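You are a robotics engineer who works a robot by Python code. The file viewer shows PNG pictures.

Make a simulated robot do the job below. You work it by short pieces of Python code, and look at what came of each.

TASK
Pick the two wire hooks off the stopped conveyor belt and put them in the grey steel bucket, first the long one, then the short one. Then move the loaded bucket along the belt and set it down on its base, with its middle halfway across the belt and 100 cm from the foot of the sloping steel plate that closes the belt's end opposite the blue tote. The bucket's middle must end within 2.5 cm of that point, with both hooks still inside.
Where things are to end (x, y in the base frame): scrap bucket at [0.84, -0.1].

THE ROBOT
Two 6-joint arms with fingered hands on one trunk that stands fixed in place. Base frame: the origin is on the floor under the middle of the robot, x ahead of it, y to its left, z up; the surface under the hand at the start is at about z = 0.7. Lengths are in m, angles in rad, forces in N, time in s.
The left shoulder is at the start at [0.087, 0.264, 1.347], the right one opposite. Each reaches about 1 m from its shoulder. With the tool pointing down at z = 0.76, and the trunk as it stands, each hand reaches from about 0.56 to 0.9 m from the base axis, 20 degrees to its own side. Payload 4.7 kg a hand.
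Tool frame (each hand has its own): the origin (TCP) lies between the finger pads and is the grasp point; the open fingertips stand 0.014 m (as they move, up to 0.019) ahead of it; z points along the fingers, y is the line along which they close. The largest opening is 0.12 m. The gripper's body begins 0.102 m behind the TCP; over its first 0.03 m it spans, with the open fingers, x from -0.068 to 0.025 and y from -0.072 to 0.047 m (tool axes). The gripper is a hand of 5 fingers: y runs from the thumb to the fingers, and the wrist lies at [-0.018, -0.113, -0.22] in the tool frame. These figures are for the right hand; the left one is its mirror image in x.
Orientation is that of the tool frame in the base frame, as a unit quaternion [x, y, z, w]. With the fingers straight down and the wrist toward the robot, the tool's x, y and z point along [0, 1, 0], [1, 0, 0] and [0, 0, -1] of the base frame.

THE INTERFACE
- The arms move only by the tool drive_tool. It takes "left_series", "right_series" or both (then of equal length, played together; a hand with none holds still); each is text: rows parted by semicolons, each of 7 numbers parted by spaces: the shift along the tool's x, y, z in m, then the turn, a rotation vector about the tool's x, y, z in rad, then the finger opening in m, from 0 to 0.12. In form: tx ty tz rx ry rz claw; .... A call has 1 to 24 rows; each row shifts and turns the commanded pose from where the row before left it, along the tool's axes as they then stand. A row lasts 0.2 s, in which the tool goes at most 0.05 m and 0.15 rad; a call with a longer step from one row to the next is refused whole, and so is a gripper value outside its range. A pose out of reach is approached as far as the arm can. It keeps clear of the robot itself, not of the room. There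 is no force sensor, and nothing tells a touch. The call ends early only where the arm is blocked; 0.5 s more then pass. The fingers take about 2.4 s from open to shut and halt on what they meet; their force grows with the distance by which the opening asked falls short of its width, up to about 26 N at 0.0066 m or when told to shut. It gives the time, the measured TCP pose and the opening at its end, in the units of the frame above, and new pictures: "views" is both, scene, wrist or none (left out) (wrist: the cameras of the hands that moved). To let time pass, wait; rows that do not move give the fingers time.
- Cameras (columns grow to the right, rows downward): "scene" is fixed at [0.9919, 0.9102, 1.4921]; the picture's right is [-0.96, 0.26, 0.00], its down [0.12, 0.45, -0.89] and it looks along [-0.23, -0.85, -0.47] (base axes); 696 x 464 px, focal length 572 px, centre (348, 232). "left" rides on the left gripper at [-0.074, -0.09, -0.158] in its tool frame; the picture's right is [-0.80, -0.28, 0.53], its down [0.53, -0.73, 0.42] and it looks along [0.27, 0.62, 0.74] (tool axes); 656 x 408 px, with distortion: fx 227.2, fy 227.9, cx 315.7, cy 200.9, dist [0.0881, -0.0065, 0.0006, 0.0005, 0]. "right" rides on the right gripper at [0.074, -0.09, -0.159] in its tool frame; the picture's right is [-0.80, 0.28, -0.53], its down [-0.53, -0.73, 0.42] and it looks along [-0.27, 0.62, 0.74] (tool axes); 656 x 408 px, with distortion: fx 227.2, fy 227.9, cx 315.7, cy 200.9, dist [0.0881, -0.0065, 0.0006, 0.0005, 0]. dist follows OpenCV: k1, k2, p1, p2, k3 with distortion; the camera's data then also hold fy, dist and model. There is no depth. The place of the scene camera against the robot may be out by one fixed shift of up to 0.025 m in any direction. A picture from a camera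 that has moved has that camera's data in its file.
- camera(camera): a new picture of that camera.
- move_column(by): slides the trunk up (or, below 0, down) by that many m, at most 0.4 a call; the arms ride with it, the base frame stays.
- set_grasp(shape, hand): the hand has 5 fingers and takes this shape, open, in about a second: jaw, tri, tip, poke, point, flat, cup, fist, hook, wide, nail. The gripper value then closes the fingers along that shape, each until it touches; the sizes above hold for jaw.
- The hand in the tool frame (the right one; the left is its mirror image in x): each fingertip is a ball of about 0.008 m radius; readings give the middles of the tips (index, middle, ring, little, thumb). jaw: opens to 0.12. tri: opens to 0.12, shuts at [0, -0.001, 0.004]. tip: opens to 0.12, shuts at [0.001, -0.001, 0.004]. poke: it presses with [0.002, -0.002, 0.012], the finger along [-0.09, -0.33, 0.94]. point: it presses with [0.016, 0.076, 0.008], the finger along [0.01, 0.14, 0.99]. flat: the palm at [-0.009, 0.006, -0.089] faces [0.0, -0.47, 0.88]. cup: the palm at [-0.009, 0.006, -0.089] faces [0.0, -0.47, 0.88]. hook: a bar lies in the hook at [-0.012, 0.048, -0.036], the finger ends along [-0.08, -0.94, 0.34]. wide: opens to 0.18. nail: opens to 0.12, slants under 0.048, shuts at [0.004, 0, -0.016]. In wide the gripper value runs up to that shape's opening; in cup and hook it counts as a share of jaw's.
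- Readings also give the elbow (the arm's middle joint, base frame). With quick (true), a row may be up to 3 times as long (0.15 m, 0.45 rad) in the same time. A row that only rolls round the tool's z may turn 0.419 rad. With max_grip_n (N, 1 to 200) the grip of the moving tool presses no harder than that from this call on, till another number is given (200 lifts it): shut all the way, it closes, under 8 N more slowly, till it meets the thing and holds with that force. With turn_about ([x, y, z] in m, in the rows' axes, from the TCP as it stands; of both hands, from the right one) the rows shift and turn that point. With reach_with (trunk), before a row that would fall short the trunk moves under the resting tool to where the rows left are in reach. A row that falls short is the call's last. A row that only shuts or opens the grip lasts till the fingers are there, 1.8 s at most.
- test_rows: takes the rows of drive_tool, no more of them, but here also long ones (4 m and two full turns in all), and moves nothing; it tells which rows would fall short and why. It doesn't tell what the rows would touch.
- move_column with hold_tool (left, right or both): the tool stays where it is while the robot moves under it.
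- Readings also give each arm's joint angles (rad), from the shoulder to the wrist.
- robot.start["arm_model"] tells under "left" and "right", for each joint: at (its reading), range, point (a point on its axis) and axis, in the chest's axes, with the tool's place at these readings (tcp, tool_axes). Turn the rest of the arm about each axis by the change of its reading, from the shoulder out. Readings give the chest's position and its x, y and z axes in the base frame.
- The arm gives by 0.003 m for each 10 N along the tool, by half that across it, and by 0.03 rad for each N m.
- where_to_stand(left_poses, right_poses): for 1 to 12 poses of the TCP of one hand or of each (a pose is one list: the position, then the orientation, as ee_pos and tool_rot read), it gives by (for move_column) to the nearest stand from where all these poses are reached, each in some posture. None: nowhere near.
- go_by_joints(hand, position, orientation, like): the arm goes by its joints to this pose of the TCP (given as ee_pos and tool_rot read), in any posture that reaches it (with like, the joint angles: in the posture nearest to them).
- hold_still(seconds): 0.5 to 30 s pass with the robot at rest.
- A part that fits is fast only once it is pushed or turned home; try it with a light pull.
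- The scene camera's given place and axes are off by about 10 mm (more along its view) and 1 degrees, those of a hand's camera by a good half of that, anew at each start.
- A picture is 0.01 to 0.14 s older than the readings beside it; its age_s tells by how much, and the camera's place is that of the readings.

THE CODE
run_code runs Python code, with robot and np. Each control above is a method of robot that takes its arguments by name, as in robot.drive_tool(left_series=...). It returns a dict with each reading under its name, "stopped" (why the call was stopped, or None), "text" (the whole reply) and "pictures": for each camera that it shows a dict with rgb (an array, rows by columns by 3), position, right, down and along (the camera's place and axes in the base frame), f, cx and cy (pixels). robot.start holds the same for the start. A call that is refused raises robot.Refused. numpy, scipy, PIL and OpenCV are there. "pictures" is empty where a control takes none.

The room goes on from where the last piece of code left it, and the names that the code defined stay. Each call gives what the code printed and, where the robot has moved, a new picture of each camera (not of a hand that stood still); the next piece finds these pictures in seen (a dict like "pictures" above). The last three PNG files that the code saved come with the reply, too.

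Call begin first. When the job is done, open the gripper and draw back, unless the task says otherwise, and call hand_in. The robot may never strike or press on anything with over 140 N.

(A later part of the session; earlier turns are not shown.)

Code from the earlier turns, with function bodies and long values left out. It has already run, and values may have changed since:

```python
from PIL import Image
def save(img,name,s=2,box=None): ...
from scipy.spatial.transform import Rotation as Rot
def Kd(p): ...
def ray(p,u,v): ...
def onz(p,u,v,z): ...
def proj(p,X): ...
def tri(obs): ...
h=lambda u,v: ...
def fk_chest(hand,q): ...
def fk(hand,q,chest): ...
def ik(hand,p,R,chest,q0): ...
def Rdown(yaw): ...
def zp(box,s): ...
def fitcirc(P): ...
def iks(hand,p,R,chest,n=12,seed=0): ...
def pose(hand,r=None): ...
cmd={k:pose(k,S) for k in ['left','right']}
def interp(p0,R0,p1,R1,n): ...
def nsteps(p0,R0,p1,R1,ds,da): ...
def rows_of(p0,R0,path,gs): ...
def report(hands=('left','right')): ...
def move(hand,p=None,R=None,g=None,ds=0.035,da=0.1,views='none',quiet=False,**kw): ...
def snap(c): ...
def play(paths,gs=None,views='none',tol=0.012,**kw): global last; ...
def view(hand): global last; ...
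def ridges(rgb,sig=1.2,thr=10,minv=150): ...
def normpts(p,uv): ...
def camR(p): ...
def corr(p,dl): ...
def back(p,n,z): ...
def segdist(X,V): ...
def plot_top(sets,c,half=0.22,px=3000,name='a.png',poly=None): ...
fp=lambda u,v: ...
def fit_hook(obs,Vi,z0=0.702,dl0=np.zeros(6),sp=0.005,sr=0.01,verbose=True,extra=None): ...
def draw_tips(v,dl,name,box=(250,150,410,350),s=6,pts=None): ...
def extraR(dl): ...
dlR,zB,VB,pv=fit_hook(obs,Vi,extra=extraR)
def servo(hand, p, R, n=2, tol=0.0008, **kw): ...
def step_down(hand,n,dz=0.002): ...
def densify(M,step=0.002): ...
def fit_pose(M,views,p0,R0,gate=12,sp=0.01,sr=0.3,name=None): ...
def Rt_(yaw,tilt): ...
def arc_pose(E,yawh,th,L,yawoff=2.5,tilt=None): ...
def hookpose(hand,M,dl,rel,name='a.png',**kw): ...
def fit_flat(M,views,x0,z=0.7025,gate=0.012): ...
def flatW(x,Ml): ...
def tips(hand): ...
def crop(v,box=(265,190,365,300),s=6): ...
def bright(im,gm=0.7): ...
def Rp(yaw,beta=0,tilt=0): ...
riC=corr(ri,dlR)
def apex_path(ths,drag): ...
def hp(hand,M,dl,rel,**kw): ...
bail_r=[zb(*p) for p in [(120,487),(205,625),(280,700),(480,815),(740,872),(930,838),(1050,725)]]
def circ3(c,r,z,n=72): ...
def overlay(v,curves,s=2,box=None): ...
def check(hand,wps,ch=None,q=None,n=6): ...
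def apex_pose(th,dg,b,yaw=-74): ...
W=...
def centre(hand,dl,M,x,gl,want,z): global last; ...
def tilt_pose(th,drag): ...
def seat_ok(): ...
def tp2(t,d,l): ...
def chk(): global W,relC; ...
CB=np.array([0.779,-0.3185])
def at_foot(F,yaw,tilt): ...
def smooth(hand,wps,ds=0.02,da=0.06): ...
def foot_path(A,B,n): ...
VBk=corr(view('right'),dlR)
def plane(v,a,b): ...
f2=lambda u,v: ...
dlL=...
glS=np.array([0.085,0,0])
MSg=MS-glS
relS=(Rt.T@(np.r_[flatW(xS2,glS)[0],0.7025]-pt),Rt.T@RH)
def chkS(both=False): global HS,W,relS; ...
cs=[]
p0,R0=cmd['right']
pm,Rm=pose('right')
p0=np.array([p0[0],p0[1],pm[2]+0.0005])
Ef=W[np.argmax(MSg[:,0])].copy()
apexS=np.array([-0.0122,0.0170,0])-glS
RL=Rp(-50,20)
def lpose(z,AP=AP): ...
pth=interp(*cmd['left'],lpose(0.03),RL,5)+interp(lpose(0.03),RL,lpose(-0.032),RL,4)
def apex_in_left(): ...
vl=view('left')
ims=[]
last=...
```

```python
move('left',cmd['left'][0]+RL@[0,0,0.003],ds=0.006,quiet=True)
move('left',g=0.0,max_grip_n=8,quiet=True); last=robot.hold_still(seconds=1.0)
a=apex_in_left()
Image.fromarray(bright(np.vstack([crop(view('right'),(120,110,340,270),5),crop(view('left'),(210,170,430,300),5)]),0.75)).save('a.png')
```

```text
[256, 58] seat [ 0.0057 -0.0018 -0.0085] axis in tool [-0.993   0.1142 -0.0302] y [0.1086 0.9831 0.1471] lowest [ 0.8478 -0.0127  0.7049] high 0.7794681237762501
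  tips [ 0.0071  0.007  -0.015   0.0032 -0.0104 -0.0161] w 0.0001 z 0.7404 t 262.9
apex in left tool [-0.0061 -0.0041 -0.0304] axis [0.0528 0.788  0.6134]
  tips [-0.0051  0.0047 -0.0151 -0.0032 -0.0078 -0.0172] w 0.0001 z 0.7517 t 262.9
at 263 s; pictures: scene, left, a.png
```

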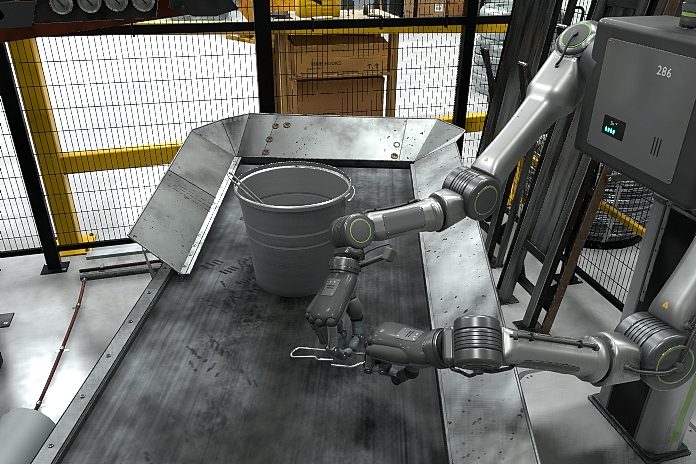

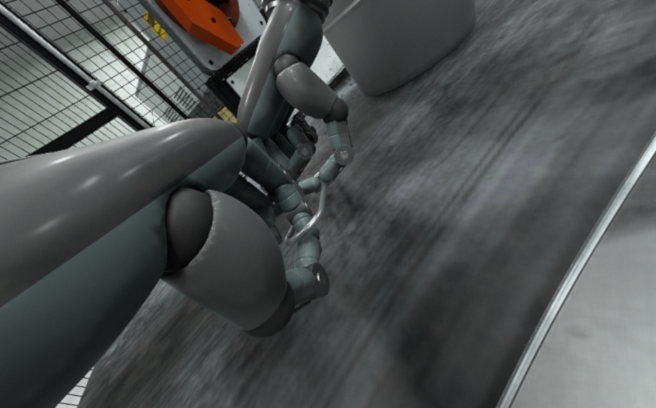

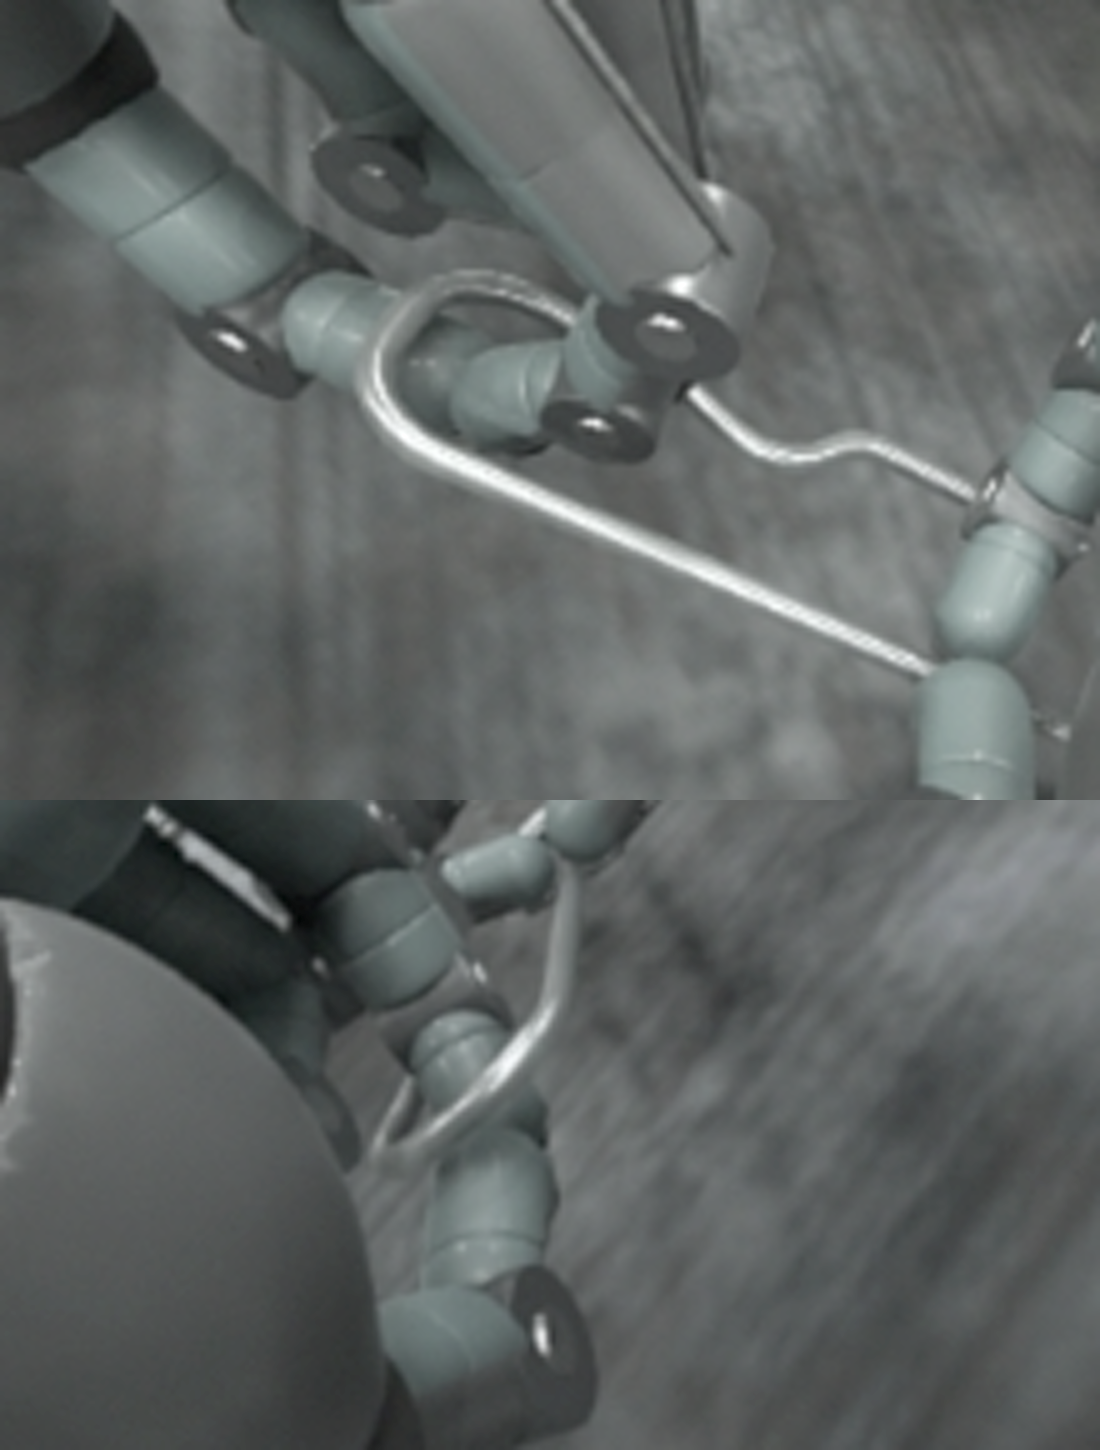

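```python
move('right',g=0.016,quiet=True); last=robot.hold_still(seconds=0.8); tips('right')
Rr=cmd['right'][1]
move('right',cmd['right'][0]+Rr@[0,0,-0.05],ds=0.008,quiet=True); last=robot.hold_still(seconds=0.5)
Image.fromarray(bright(np.vstack([crop(view('right'),(120,110,340,290),4),crop(view('left'),(210,150,430,300),4)]),0.75)).save('a.png')
wpsR=[((0.74,0.0,0.88),Rp(30,5,5)),((0.62,-0.1,1.0),Rp(10,25)),((0.54,-0.3,1.03),Rp(0,35)),((0.52,-0.5,1.0),Rp(0,30))]
check('right',wpsR)
```

```text
tips [ 0.0043  0.0171 -0.0149  0.003  -0.017  -0.0153] w 0.0164 z 0.7405 t 265.8
[0.74 0.   0.88] [ 0.71 -0.13  0.    1.49  0.21 -1.46 -0.17] err 0.0000 dq 0.10 elbow [ 0.36 -0.17  0.93]
[ 0.62 -0.1   1.  ] [ 0.42 -0.3   0.    2.3  -0.17 -1.61 -0.2 ] err 0.0000 dq 0.17 elbow [ 0.25 -0.12  0.88]
[ 0.54 -0.3   1.03] [ 0.19  0.52  0.    2.51  0.23 -1.4   0.45] err 0.0393 dq 0.19 elbow [ 0.19 -0.47  0.88]
[ 0.52 -0.5   1.  ] [-0.34  1.48  0.    2.32  0.14 -0.66  1.36] err 0.0296 dq 0.21 elbow [ 0.04 -0.69  1.2 ]
at 268 s; pictures: scene, right, a.png
```

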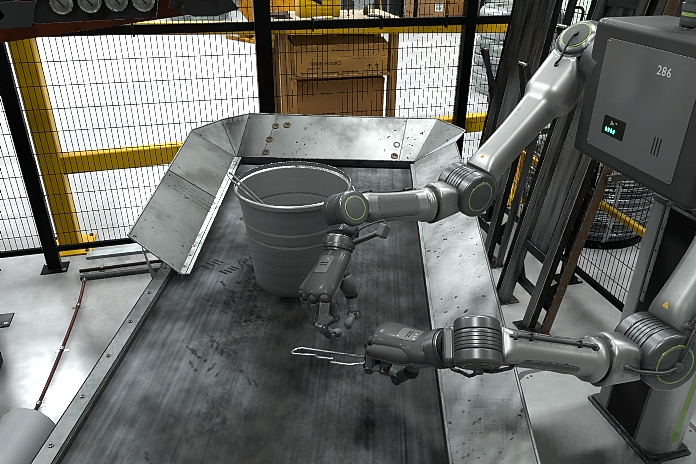

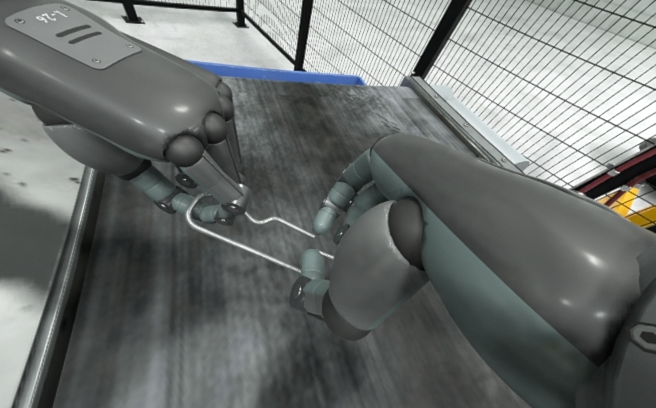

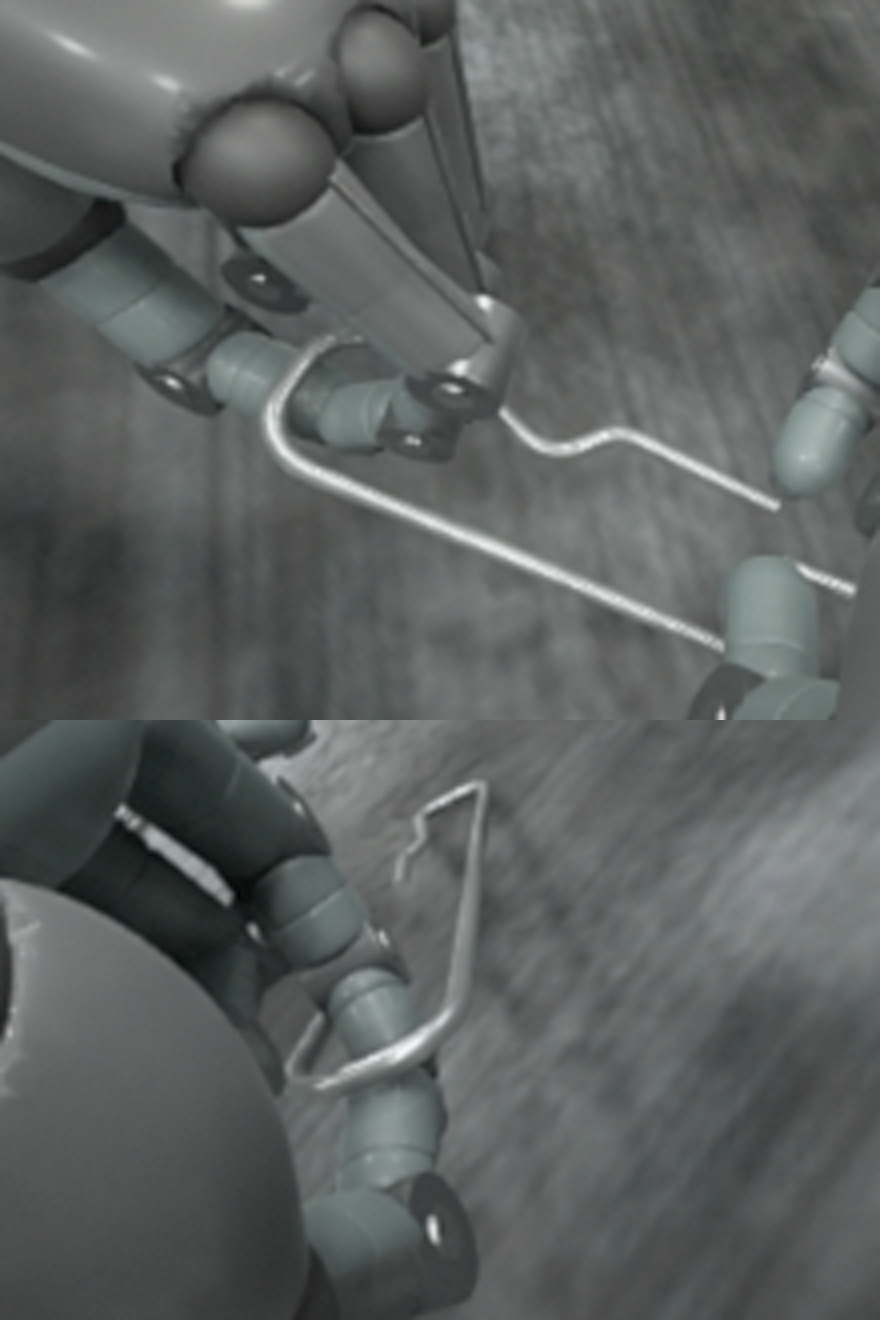

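```python
wpsR=[((0.75,0.01,0.88),Rp(30,5,5)),((0.75,-0.05,1.06),Rp(15,20)),((0.75,-0.32,1.08),Rp(0,20)),((0.64,-0.58,1.04),Rp(0,15))]
check('right',wpsR)
pth=[];p0,R0=cmd['right']
for p,R in wpsR:
    p=np.array(p); pth+=interp(p0,R0,p,R,4); p0,R0=p,R
t=robot.test_rows(right_series=rows_of(*cmd['right'],pth,[0.016]*len(pth)))['text']; print(t[:200])
if t.startswith('every'):
    smooth('right',wpsR,ds=0.035,da=0.1); report()
```

```text
[0.75 0.01 0.88] [ 0.74 -0.14  0.    1.43  0.2  -1.43 -0.17] err 0.0000 dq 0.09 elbow [ 0.37 -0.17  0.94]
[ 0.75 -0.05  1.06] [ 0.81 -0.1   0.    1.84 -0.01 -1.62  0.03] err 0.0000 dq 0.09 elbow [ 0.4  -0.17  0.96]
[ 0.75 -0.32  1.08] [ 0.72  0.52  0.    1.93  0.37 -1.62  0.34] err 0.0000 dq 0.11 elbow [ 0.39 -0.44  0.99]
[ 0.64 -0.58  1.04] [ 0.24  1.28  0.    1.82  1.06 -1.01  0.37] err 0.0000 dq 0.14 elbow [ 0.17 -0.67  1.13]
every row is in reach
right fingertips at the last pose, as now bent (base frame): [[0.655, -0.578, 1.056], [0.623, -0.592, 1.09], [0.618, -0.612, 1.098], [0.615, -0.625, 1.105], [0.622, -0.579, 1.048
left t 276.2 p [0.7053 0.1425 0.7515] err [ 0.0003 -0.0027 -0.0021] rot err [0.0057 0.0033 0.002 ] w 0.0001 q [ 0.412  0.162  0.     1.45   0.881 -1.122 -0.836] chest [0.004, -0.0019, 1.2395] stopped None
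right t 276.2 p [ 0.6432 -0.5821  1.0364] err [ 0.0032 -0.0021 -0.0036] rot err [ 0.0031 -0.0006  0.009 ] w 0.0164 q [ 0.246  1.283  0.     1.827  1.058 -1.002  0.37 ] chest [0.004, -0.0019, 1.2395] stopped None
at 276 s; pictures: scene, right
```

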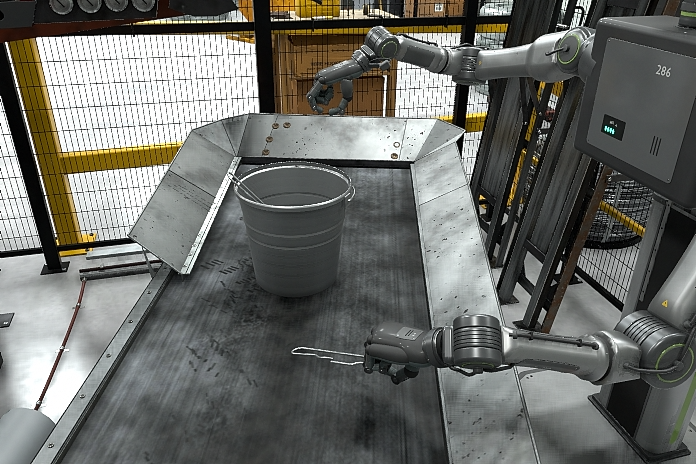

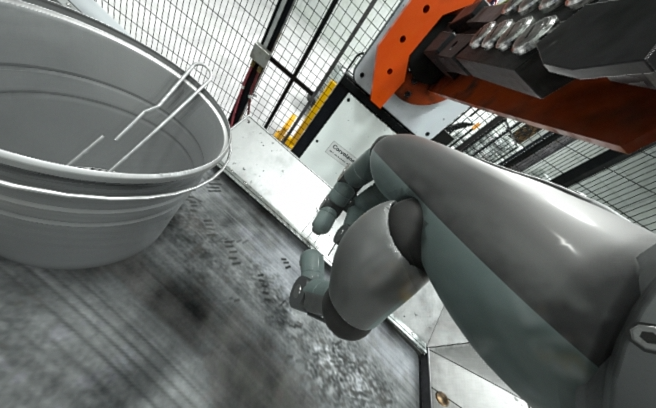

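```python
print('long foot',onz(VBk,*h(408,636),0.706),'at rim',onz(VBk,*h(640,400),0.958), 'top',tri([(VBk,*h(650,372)),(corr(view('right'),dlR),201,64)]))
gr=np.array([-0.004,-0.002,-0.024])
def ring(p,b,yaw=-50): R=Rp(yaw,b); return np.array(p)-R@gr,R
wps=[ring((0.715,0.128,0.85),18),ring((0.75,0.09,0.91),15),ring((0.785,0.05,0.937),12),ring((0.797,0.035,0.945),10),ring((0.797,0.035,0.975),10)]
wps2=[ring((0.79,0.0,1.245),15),ring((0.765,-0.26,1.245),15),ring((0.765,-0.26,0.96),10)]
check('left',wps+wps2)
smooth('left',wps,ds=0.008); last=robot.hold_still(seconds=1.5); report(['left']); tips('left')
Image.fromarray(bright(crop(view('left'),(230,160,430,330),5),0.75)).save('a.png')
```

```text
long foot [ 0.6874 -0.3012  0.706 ] at rim [ 0.9087 -0.3514  0.958 ] top (array([ 0.9269, -0.3428,  0.9797]), [0.00024307026765664383, 0.00024307026765690414])
[0.7241 0.1234 0.8278] [ 0.52  0.16  0.    1.52  0.79 -1.26 -0.67] err 0.0000 dq 0.03 elbow [0.32 0.31 0.89]
[0.7583 0.0863 0.8873] [ 0.68  0.12  0.    1.46  0.7  -1.35 -0.57] err 0.0000 dq 0.03 elbow [0.37 0.28 0.93]
[0.7925 0.0473 0.9139] [ 0.83  0.07  0.    1.3   0.63 -1.36 -0.55] err 0.0000 dq 0.03 elbow [0.41 0.25 0.97]
[0.804  0.0329 0.9217] [ 0.89  0.05  0.    1.22  0.59 -1.36 -0.54] err 0.0000 dq 0.01 elbow [0.43 0.23 0.99]
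[0.804  0.0329 0.9517] [ 0.92  0.06  0.    1.25  0.6  -1.41 -0.5 ] err 0.0000 dq 0.01 elbow [0.44 0.24 1.  ]
[ 0.7983 -0.0037  1.2223] [ 1.3   0.16  0.    1.28  0.73 -1.62 -0.22] err 0.0000 dq 0.08 elbow [0.51 0.23 1.16]
[ 0.7733 -0.2637  1.2223] [ 1.58 -0.21  0.    0.81  0.45 -1.31 -0.12] err 0.0000 dq 0.14 elbow [0.46 0.05 1.23]
[ 0.772  -0.2621  0.9367] [ 1.2  -0.34  0.    0.7   0.26 -1.02 -0.31] err 0.0000 dq 0.09 elbow [0.42 0.05 1.09]
left t 286.5 p [0.8056 0.0304 0.951 ] err [ 0.0016 -0.0025 -0.0007] rot err [ 0.0023  0.0046 -0.0014] w 0.0001 q [ 0.918  0.065  0.     1.274  0.6   -1.426 -0.489] chest [0.0055, -0.0028, 1.2382] stopped None
  tips [-0.0041  0.0045 -0.0151 -0.0032 -0.0072 -0.0157] w 0.0001 z 0.951 t 286.5
at 287 s; pictures: scene, left, a.png
```

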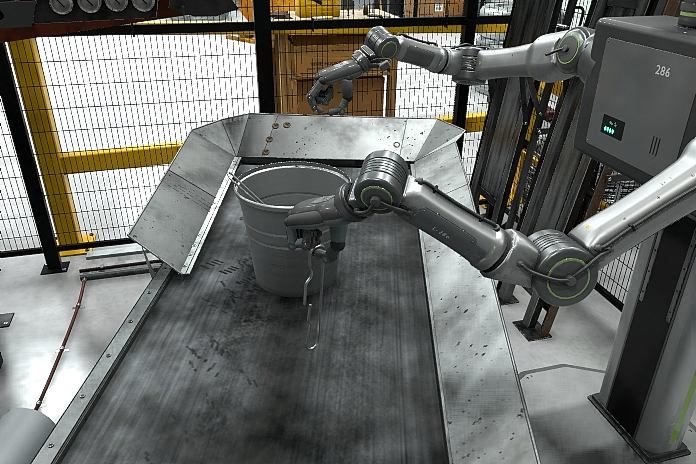

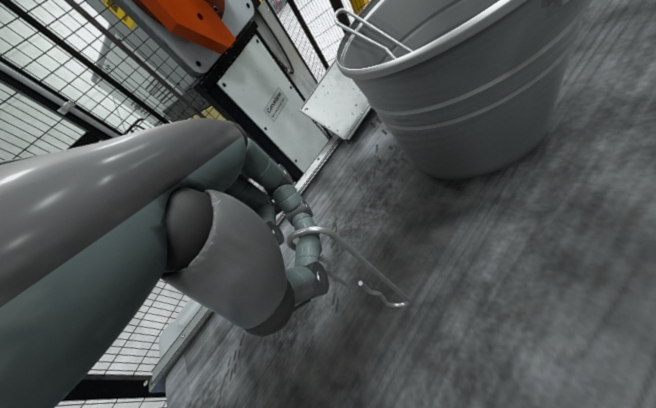

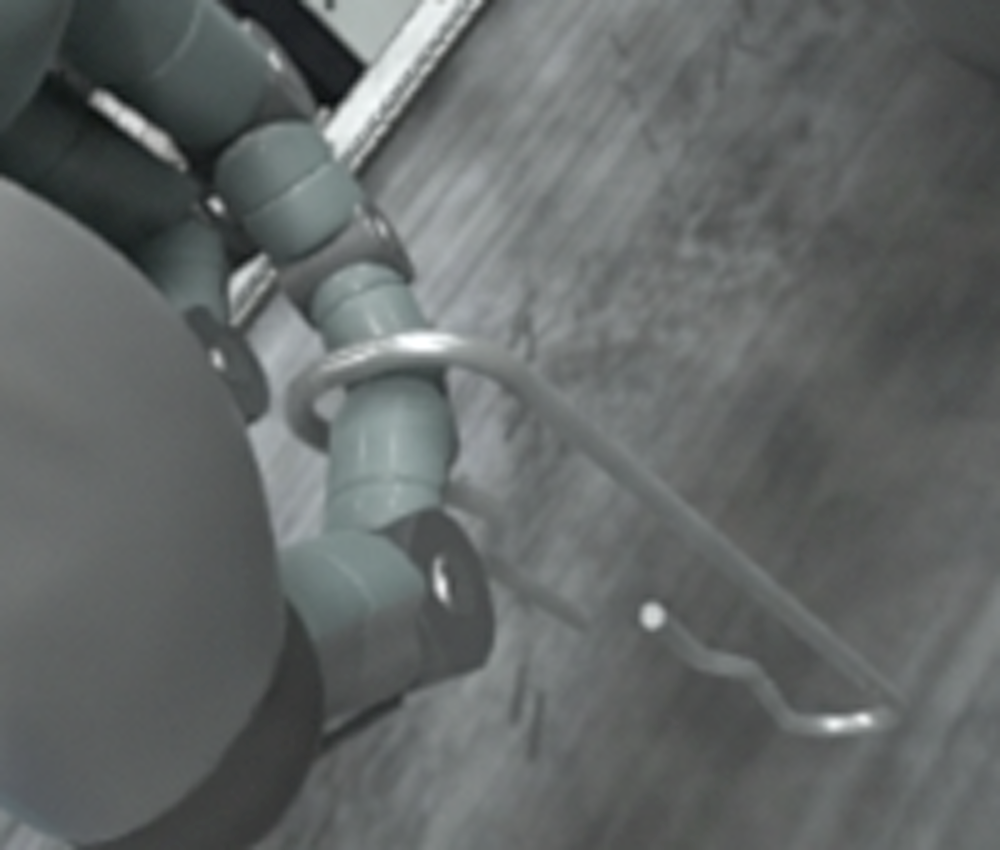

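```python
def ease(hand,p,R,n):
    p0,R0=cmd[hand]; rv=Rot.from_matrix(R0.T@R).as_rotvec(); s=(1-np.cos(np.linspace(0,np.pi,n+1)[1:]))/2
    return play({hand:[(p0+(np.array(p)-p0)*k,R0@Rot.from_rotvec(rv*k).as_matrix()) for k in s]})
ok=ease('left',*ring((0.79,0.02,1.245),13),16)
if ok: ok=ease('left',*ring((0.775,-0.262,1.245),13),24)
last=robot.hold_still(seconds=3); report(['left']); tips('left')
vl=corr(view('left'),dlL)
Image.fromarray(overlay(vl,[circ3(CB,0.137,0.957,144),circ3(CB,0.104,0.703),[[0.775,-0.262,z] for z in np.arange(0.7,1.25,0.01)]],2)).save('a.png')
```

```text
left t 299.8 p [ 0.785  -0.2677  1.2201] err [ 0.0022 -0.0026 -0.002 ] rot err [0.0047 0.0012 0.0003] w 0.0001 q [ 1.637 -0.19   0.     0.712  0.476 -1.3   -0.133] chest [0.0054, -0.0048, 1.2394] stopped None
  tips [-0.0041  0.0045 -0.0151 -0.0019 -0.0065 -0.0163] w 0.0001 z 1.2201 t 299.8
at 300 s; pictures: scene, left, a.png
```

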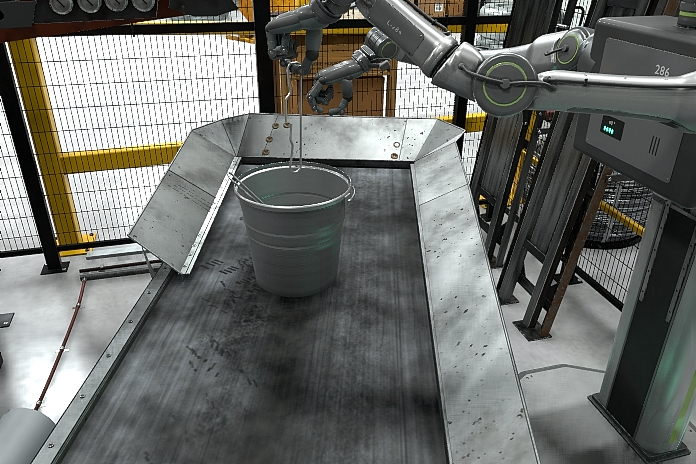

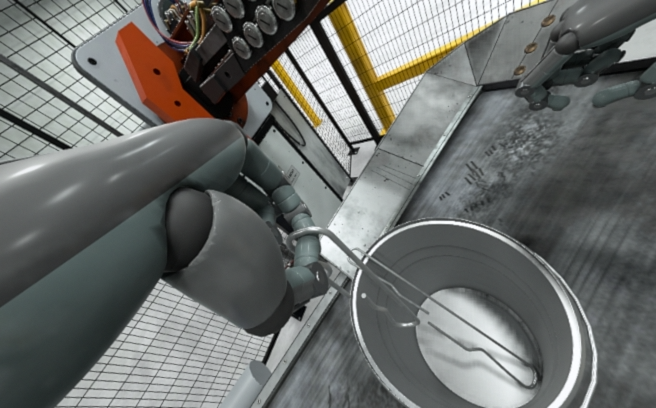

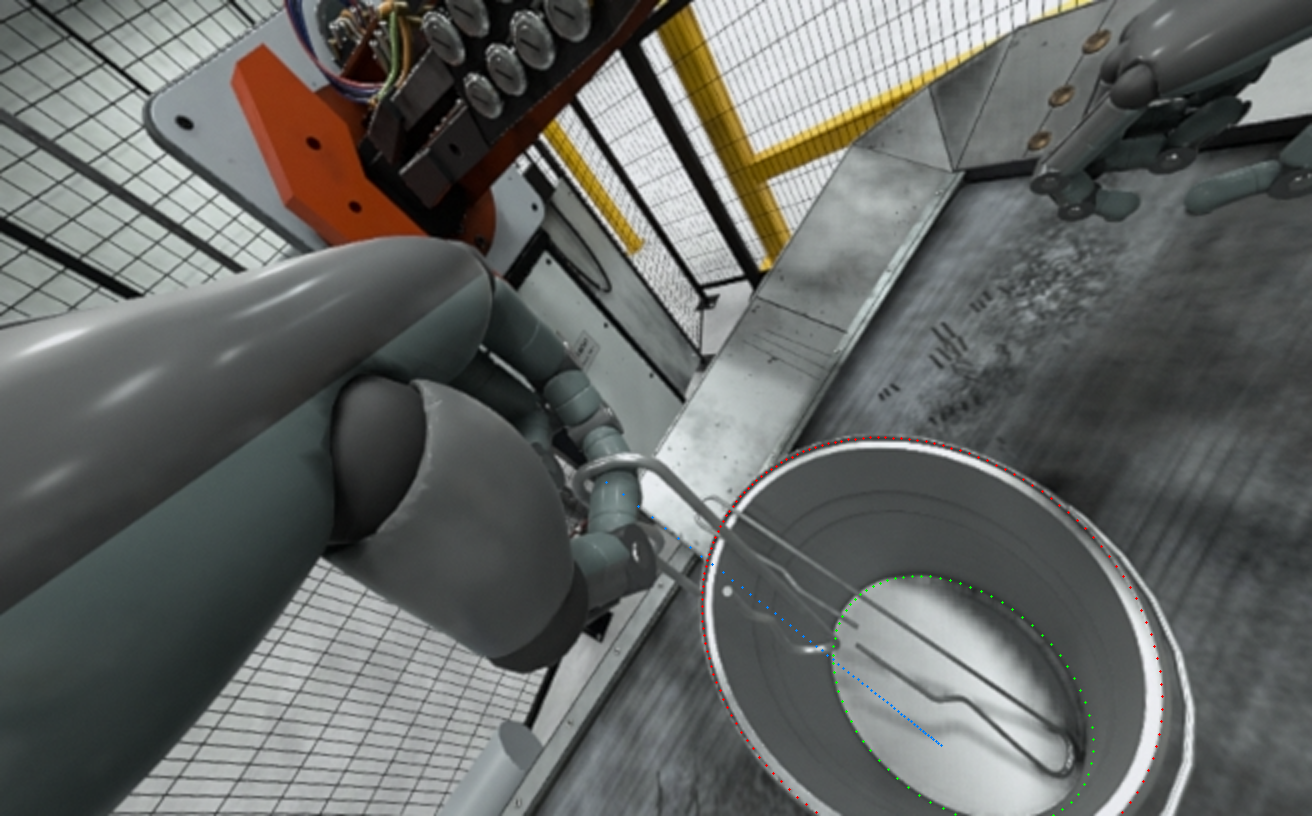

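```python
ok=ease('left',*ring((0.775,-0.262,0.968),10),24); last=robot.hold_still(seconds=1.5); report(['left']); tips('left')
vl=corr(view('left'),dlL)
Image.fromarray(overlay(vl,[circ3(CB,0.137,0.957,144),circ3(CB,0.104,0.703),[[0.775,-0.262,z] for z in np.arange(0.7,0.97,0.01)]],2)).save('a.png')
save(bright(snap('scene')['rgb']),'b.png',5,(210,110,430,260))
```

```text
left t 306.7 p [ 0.7832 -0.2671  0.942 ] err [ 0.0012 -0.003  -0.0027] rot err [ 0.0062 -0.0002  0.001 ] w 0.0001 q [ 1.239 -0.332  0.     0.672  0.281 -1.009 -0.309] chest [0.0053, -0.0048, 1.2394] stopped None
  tips [-0.0062  0.0037 -0.015  -0.0028 -0.0068 -0.0158] w 0.0001 z 0.942 t 306.7
at 307 s; pictures: scene, left, a.png, b.png
```

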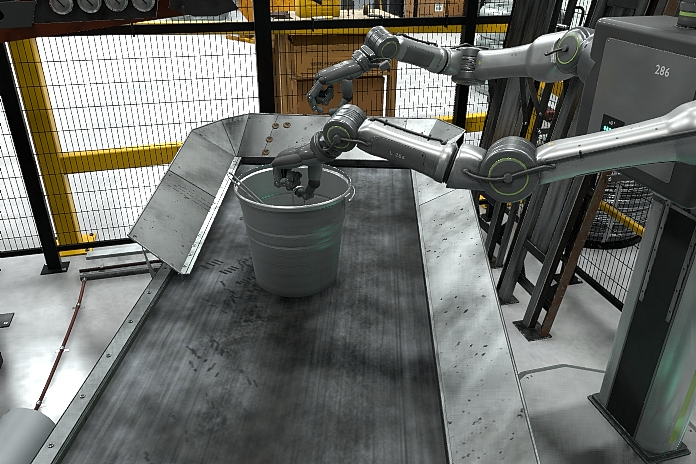

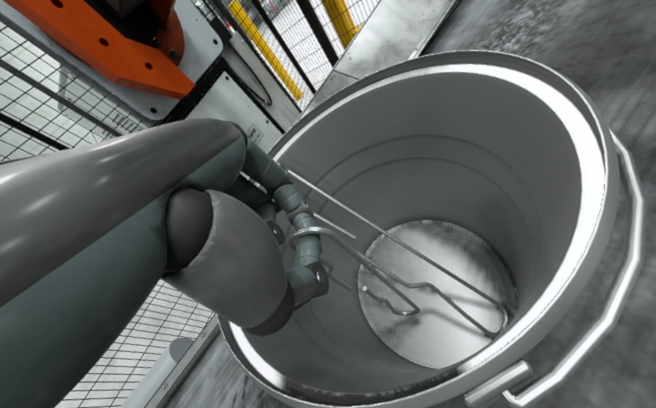

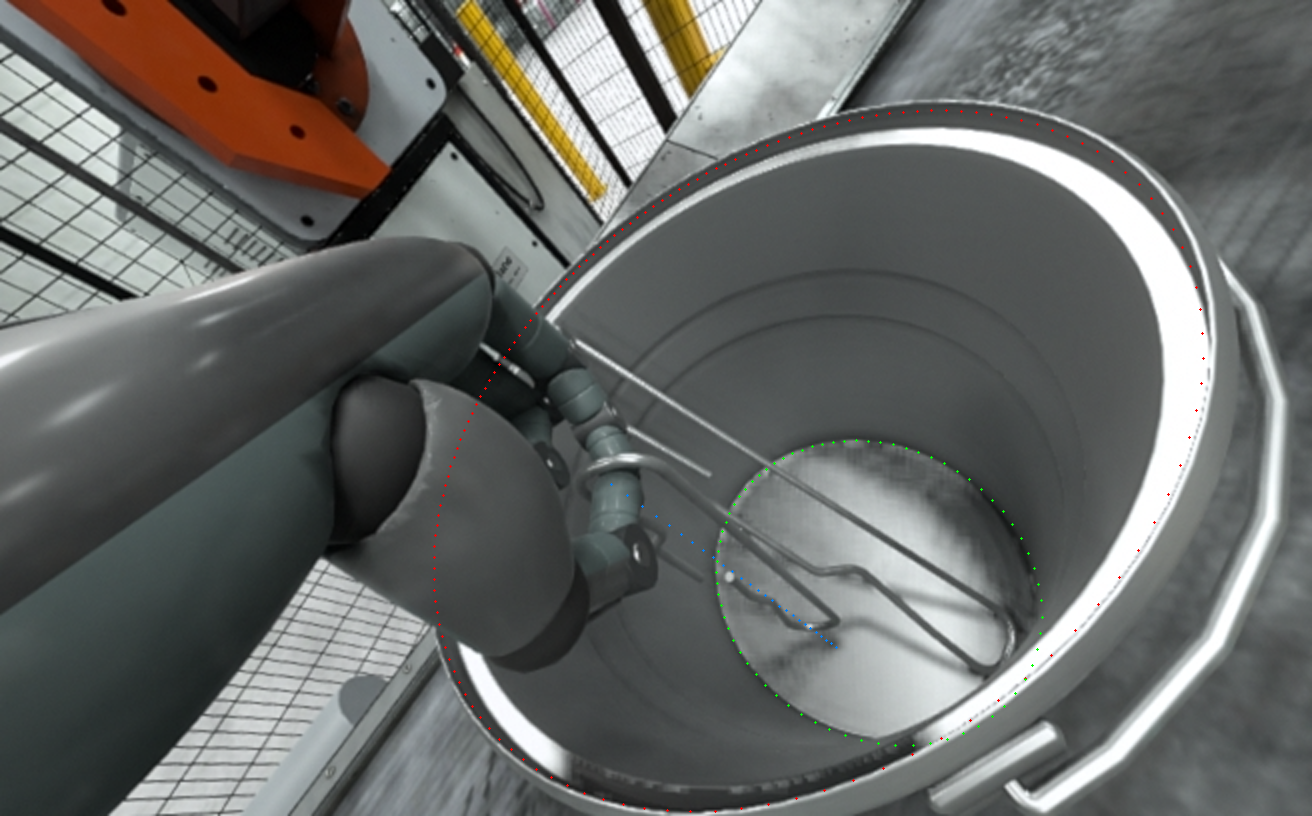

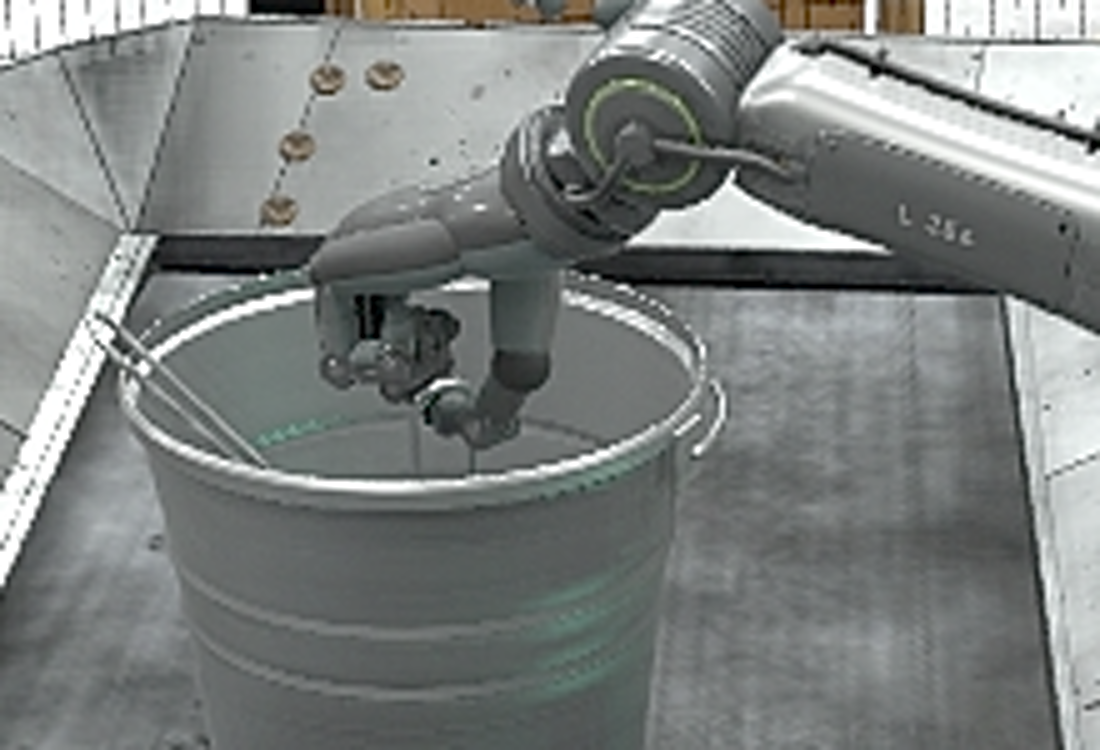

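```python
move('left',cmd['left'][0]+[0,0,-0.014],ds=0.004,quiet=True); last=robot.hold_still(seconds=0.5)
ims=[crop(view('left'),(250,170,470,350),3)]
move('left',g=0.012,quiet=True); last=robot.hold_still(seconds=0.7); tips('left')
ims.append(crop(view('left'),(250,170,470,350),3))
move('left',cmd['left'][0]+[-0.009,0.011,0.035],ds=0.007,quiet=True); last=robot.hold_still(seconds=1.5)
Image.fromarray(bright(np.hstack(ims),0.8)).save('a.png')
save(view('left')['rgb'],'b.png',2)
```

```text
tips [-0.0044  0.0147 -0.0144 -0.003  -0.016  -0.0159] w 0.0125 z 0.9278 t 310.7
at 314 s; pictures: scene, left, a.png, b.png
```

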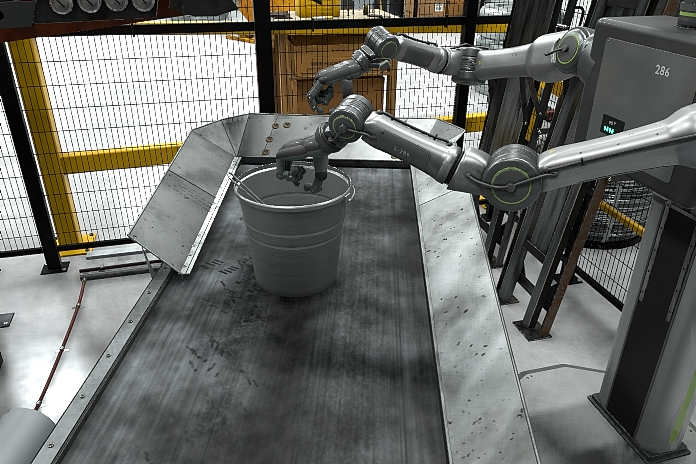

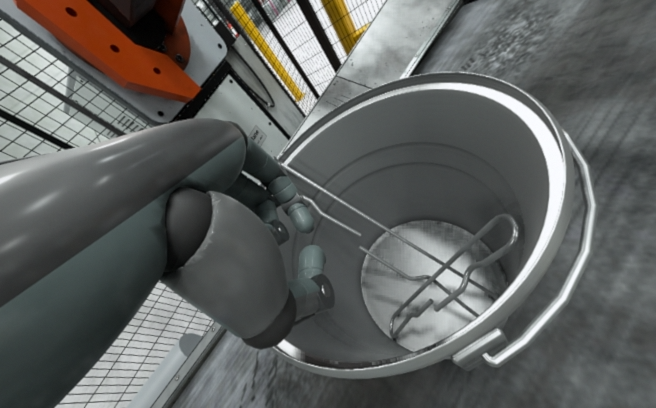

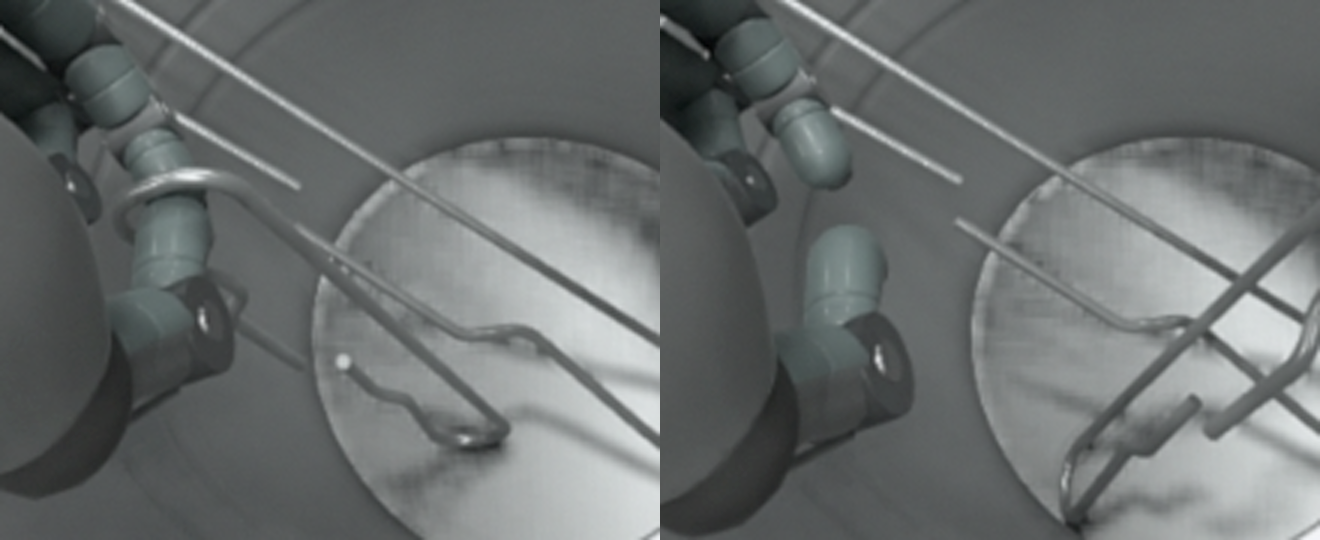

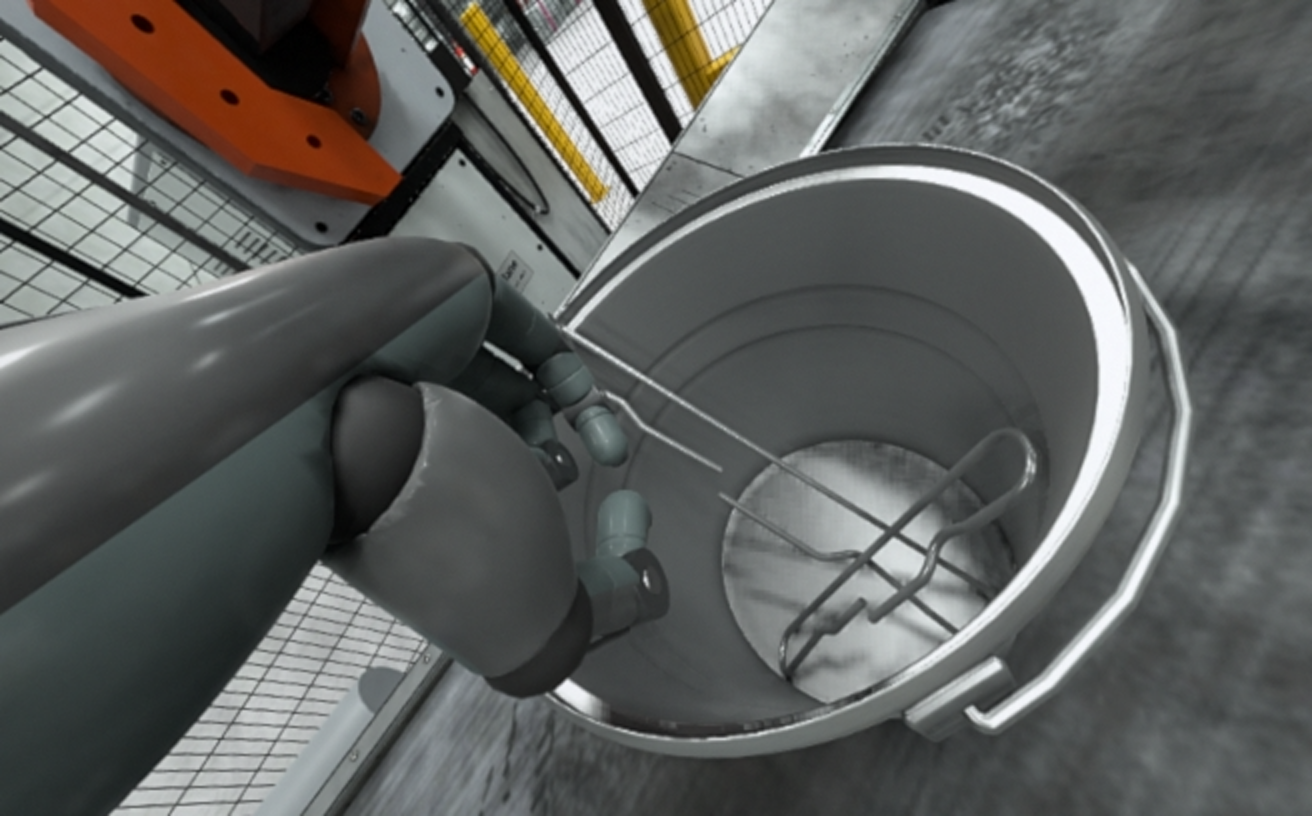

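```python
VLn=corr(view('left'),dlL); VRn=corr(view('right'),dlR)
move('left',cmd['left'][0]+[0,0.02,0.10],ds=0.02)
save(VRn['rgb'],'a.png',5,(0,0,250,280))
chainB=np.array([h(*p) for p in [(342,600),(352,628),(380,668),(430,712),(490,735),(540,733),(590,718),(625,698)]])
def along_ray(vA,px,vB,chain,tr=(0.05,0.7)):
    o,r=ray(vA,*px); ts=np.arange(*tr,0.0005); X=o+ts[:,None]*r
    ok=(X[:,2]>0.88)&(X[:,2]<0.99); X=X[ok]; d=np.abs(segdist(proj(vB,X),np.array(chain))); i=d.argmin(); return X[i],d[i]
def cyl(X): return np.degrees(np.arctan2(X[1]-CB[1],X[0]-CB[0])).round(1),np.hypot(*(X[:2]-CB)).round(4),X[2].round(4)
for p in [(988,727),(1060,665),(1130,602),(1177,490),(1187,410),(1160,320),(1130,265)]:
    X,d=along_ray(VLn,h(*p),riC,bail_r); print(p,cyl(X),round(d,2))
```

```text
left t 315.9 p [ 0.7747 -0.2362  1.0643] err [ 0.0017 -0.0031 -0.0014] rot err [ 0.0062 -0.0002  0.001 ] w 0.0125 q [ 1.29  -0.276  0.     0.955  0.309 -1.325 -0.225] chest [0.0051, -0.0046, 1.2394] stopped None
(988, 727) (np.float64(141.9), np.float64(0.1475), np.float64(0.9407)) 2.55
(1060, 665) (np.float64(148.8), np.float64(0.1501), np.float64(0.9668)) 1.36
(1130, 602) (np.float64(153.5), np.float64(0.1527), np.float64(0.9845)) 0.06
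(1177, 490) (np.float64(169.2), np.float64(0.1479), np.float64(0.9439)) 0.02
(1187, 410) (np.float64(177.0), np.float64(0.1473), np.float64(0.9465)) 0.01
(1160, 320) (np.float64(-169.8), np.float64(0.1463), np.float64(0.9396)) 0.07
(1130, 265) (np.float64(-161.9), np.float64(0.1456), np.float64(0.9428)) 0.04
at 316 s; pictures: scene, left, a.png
```

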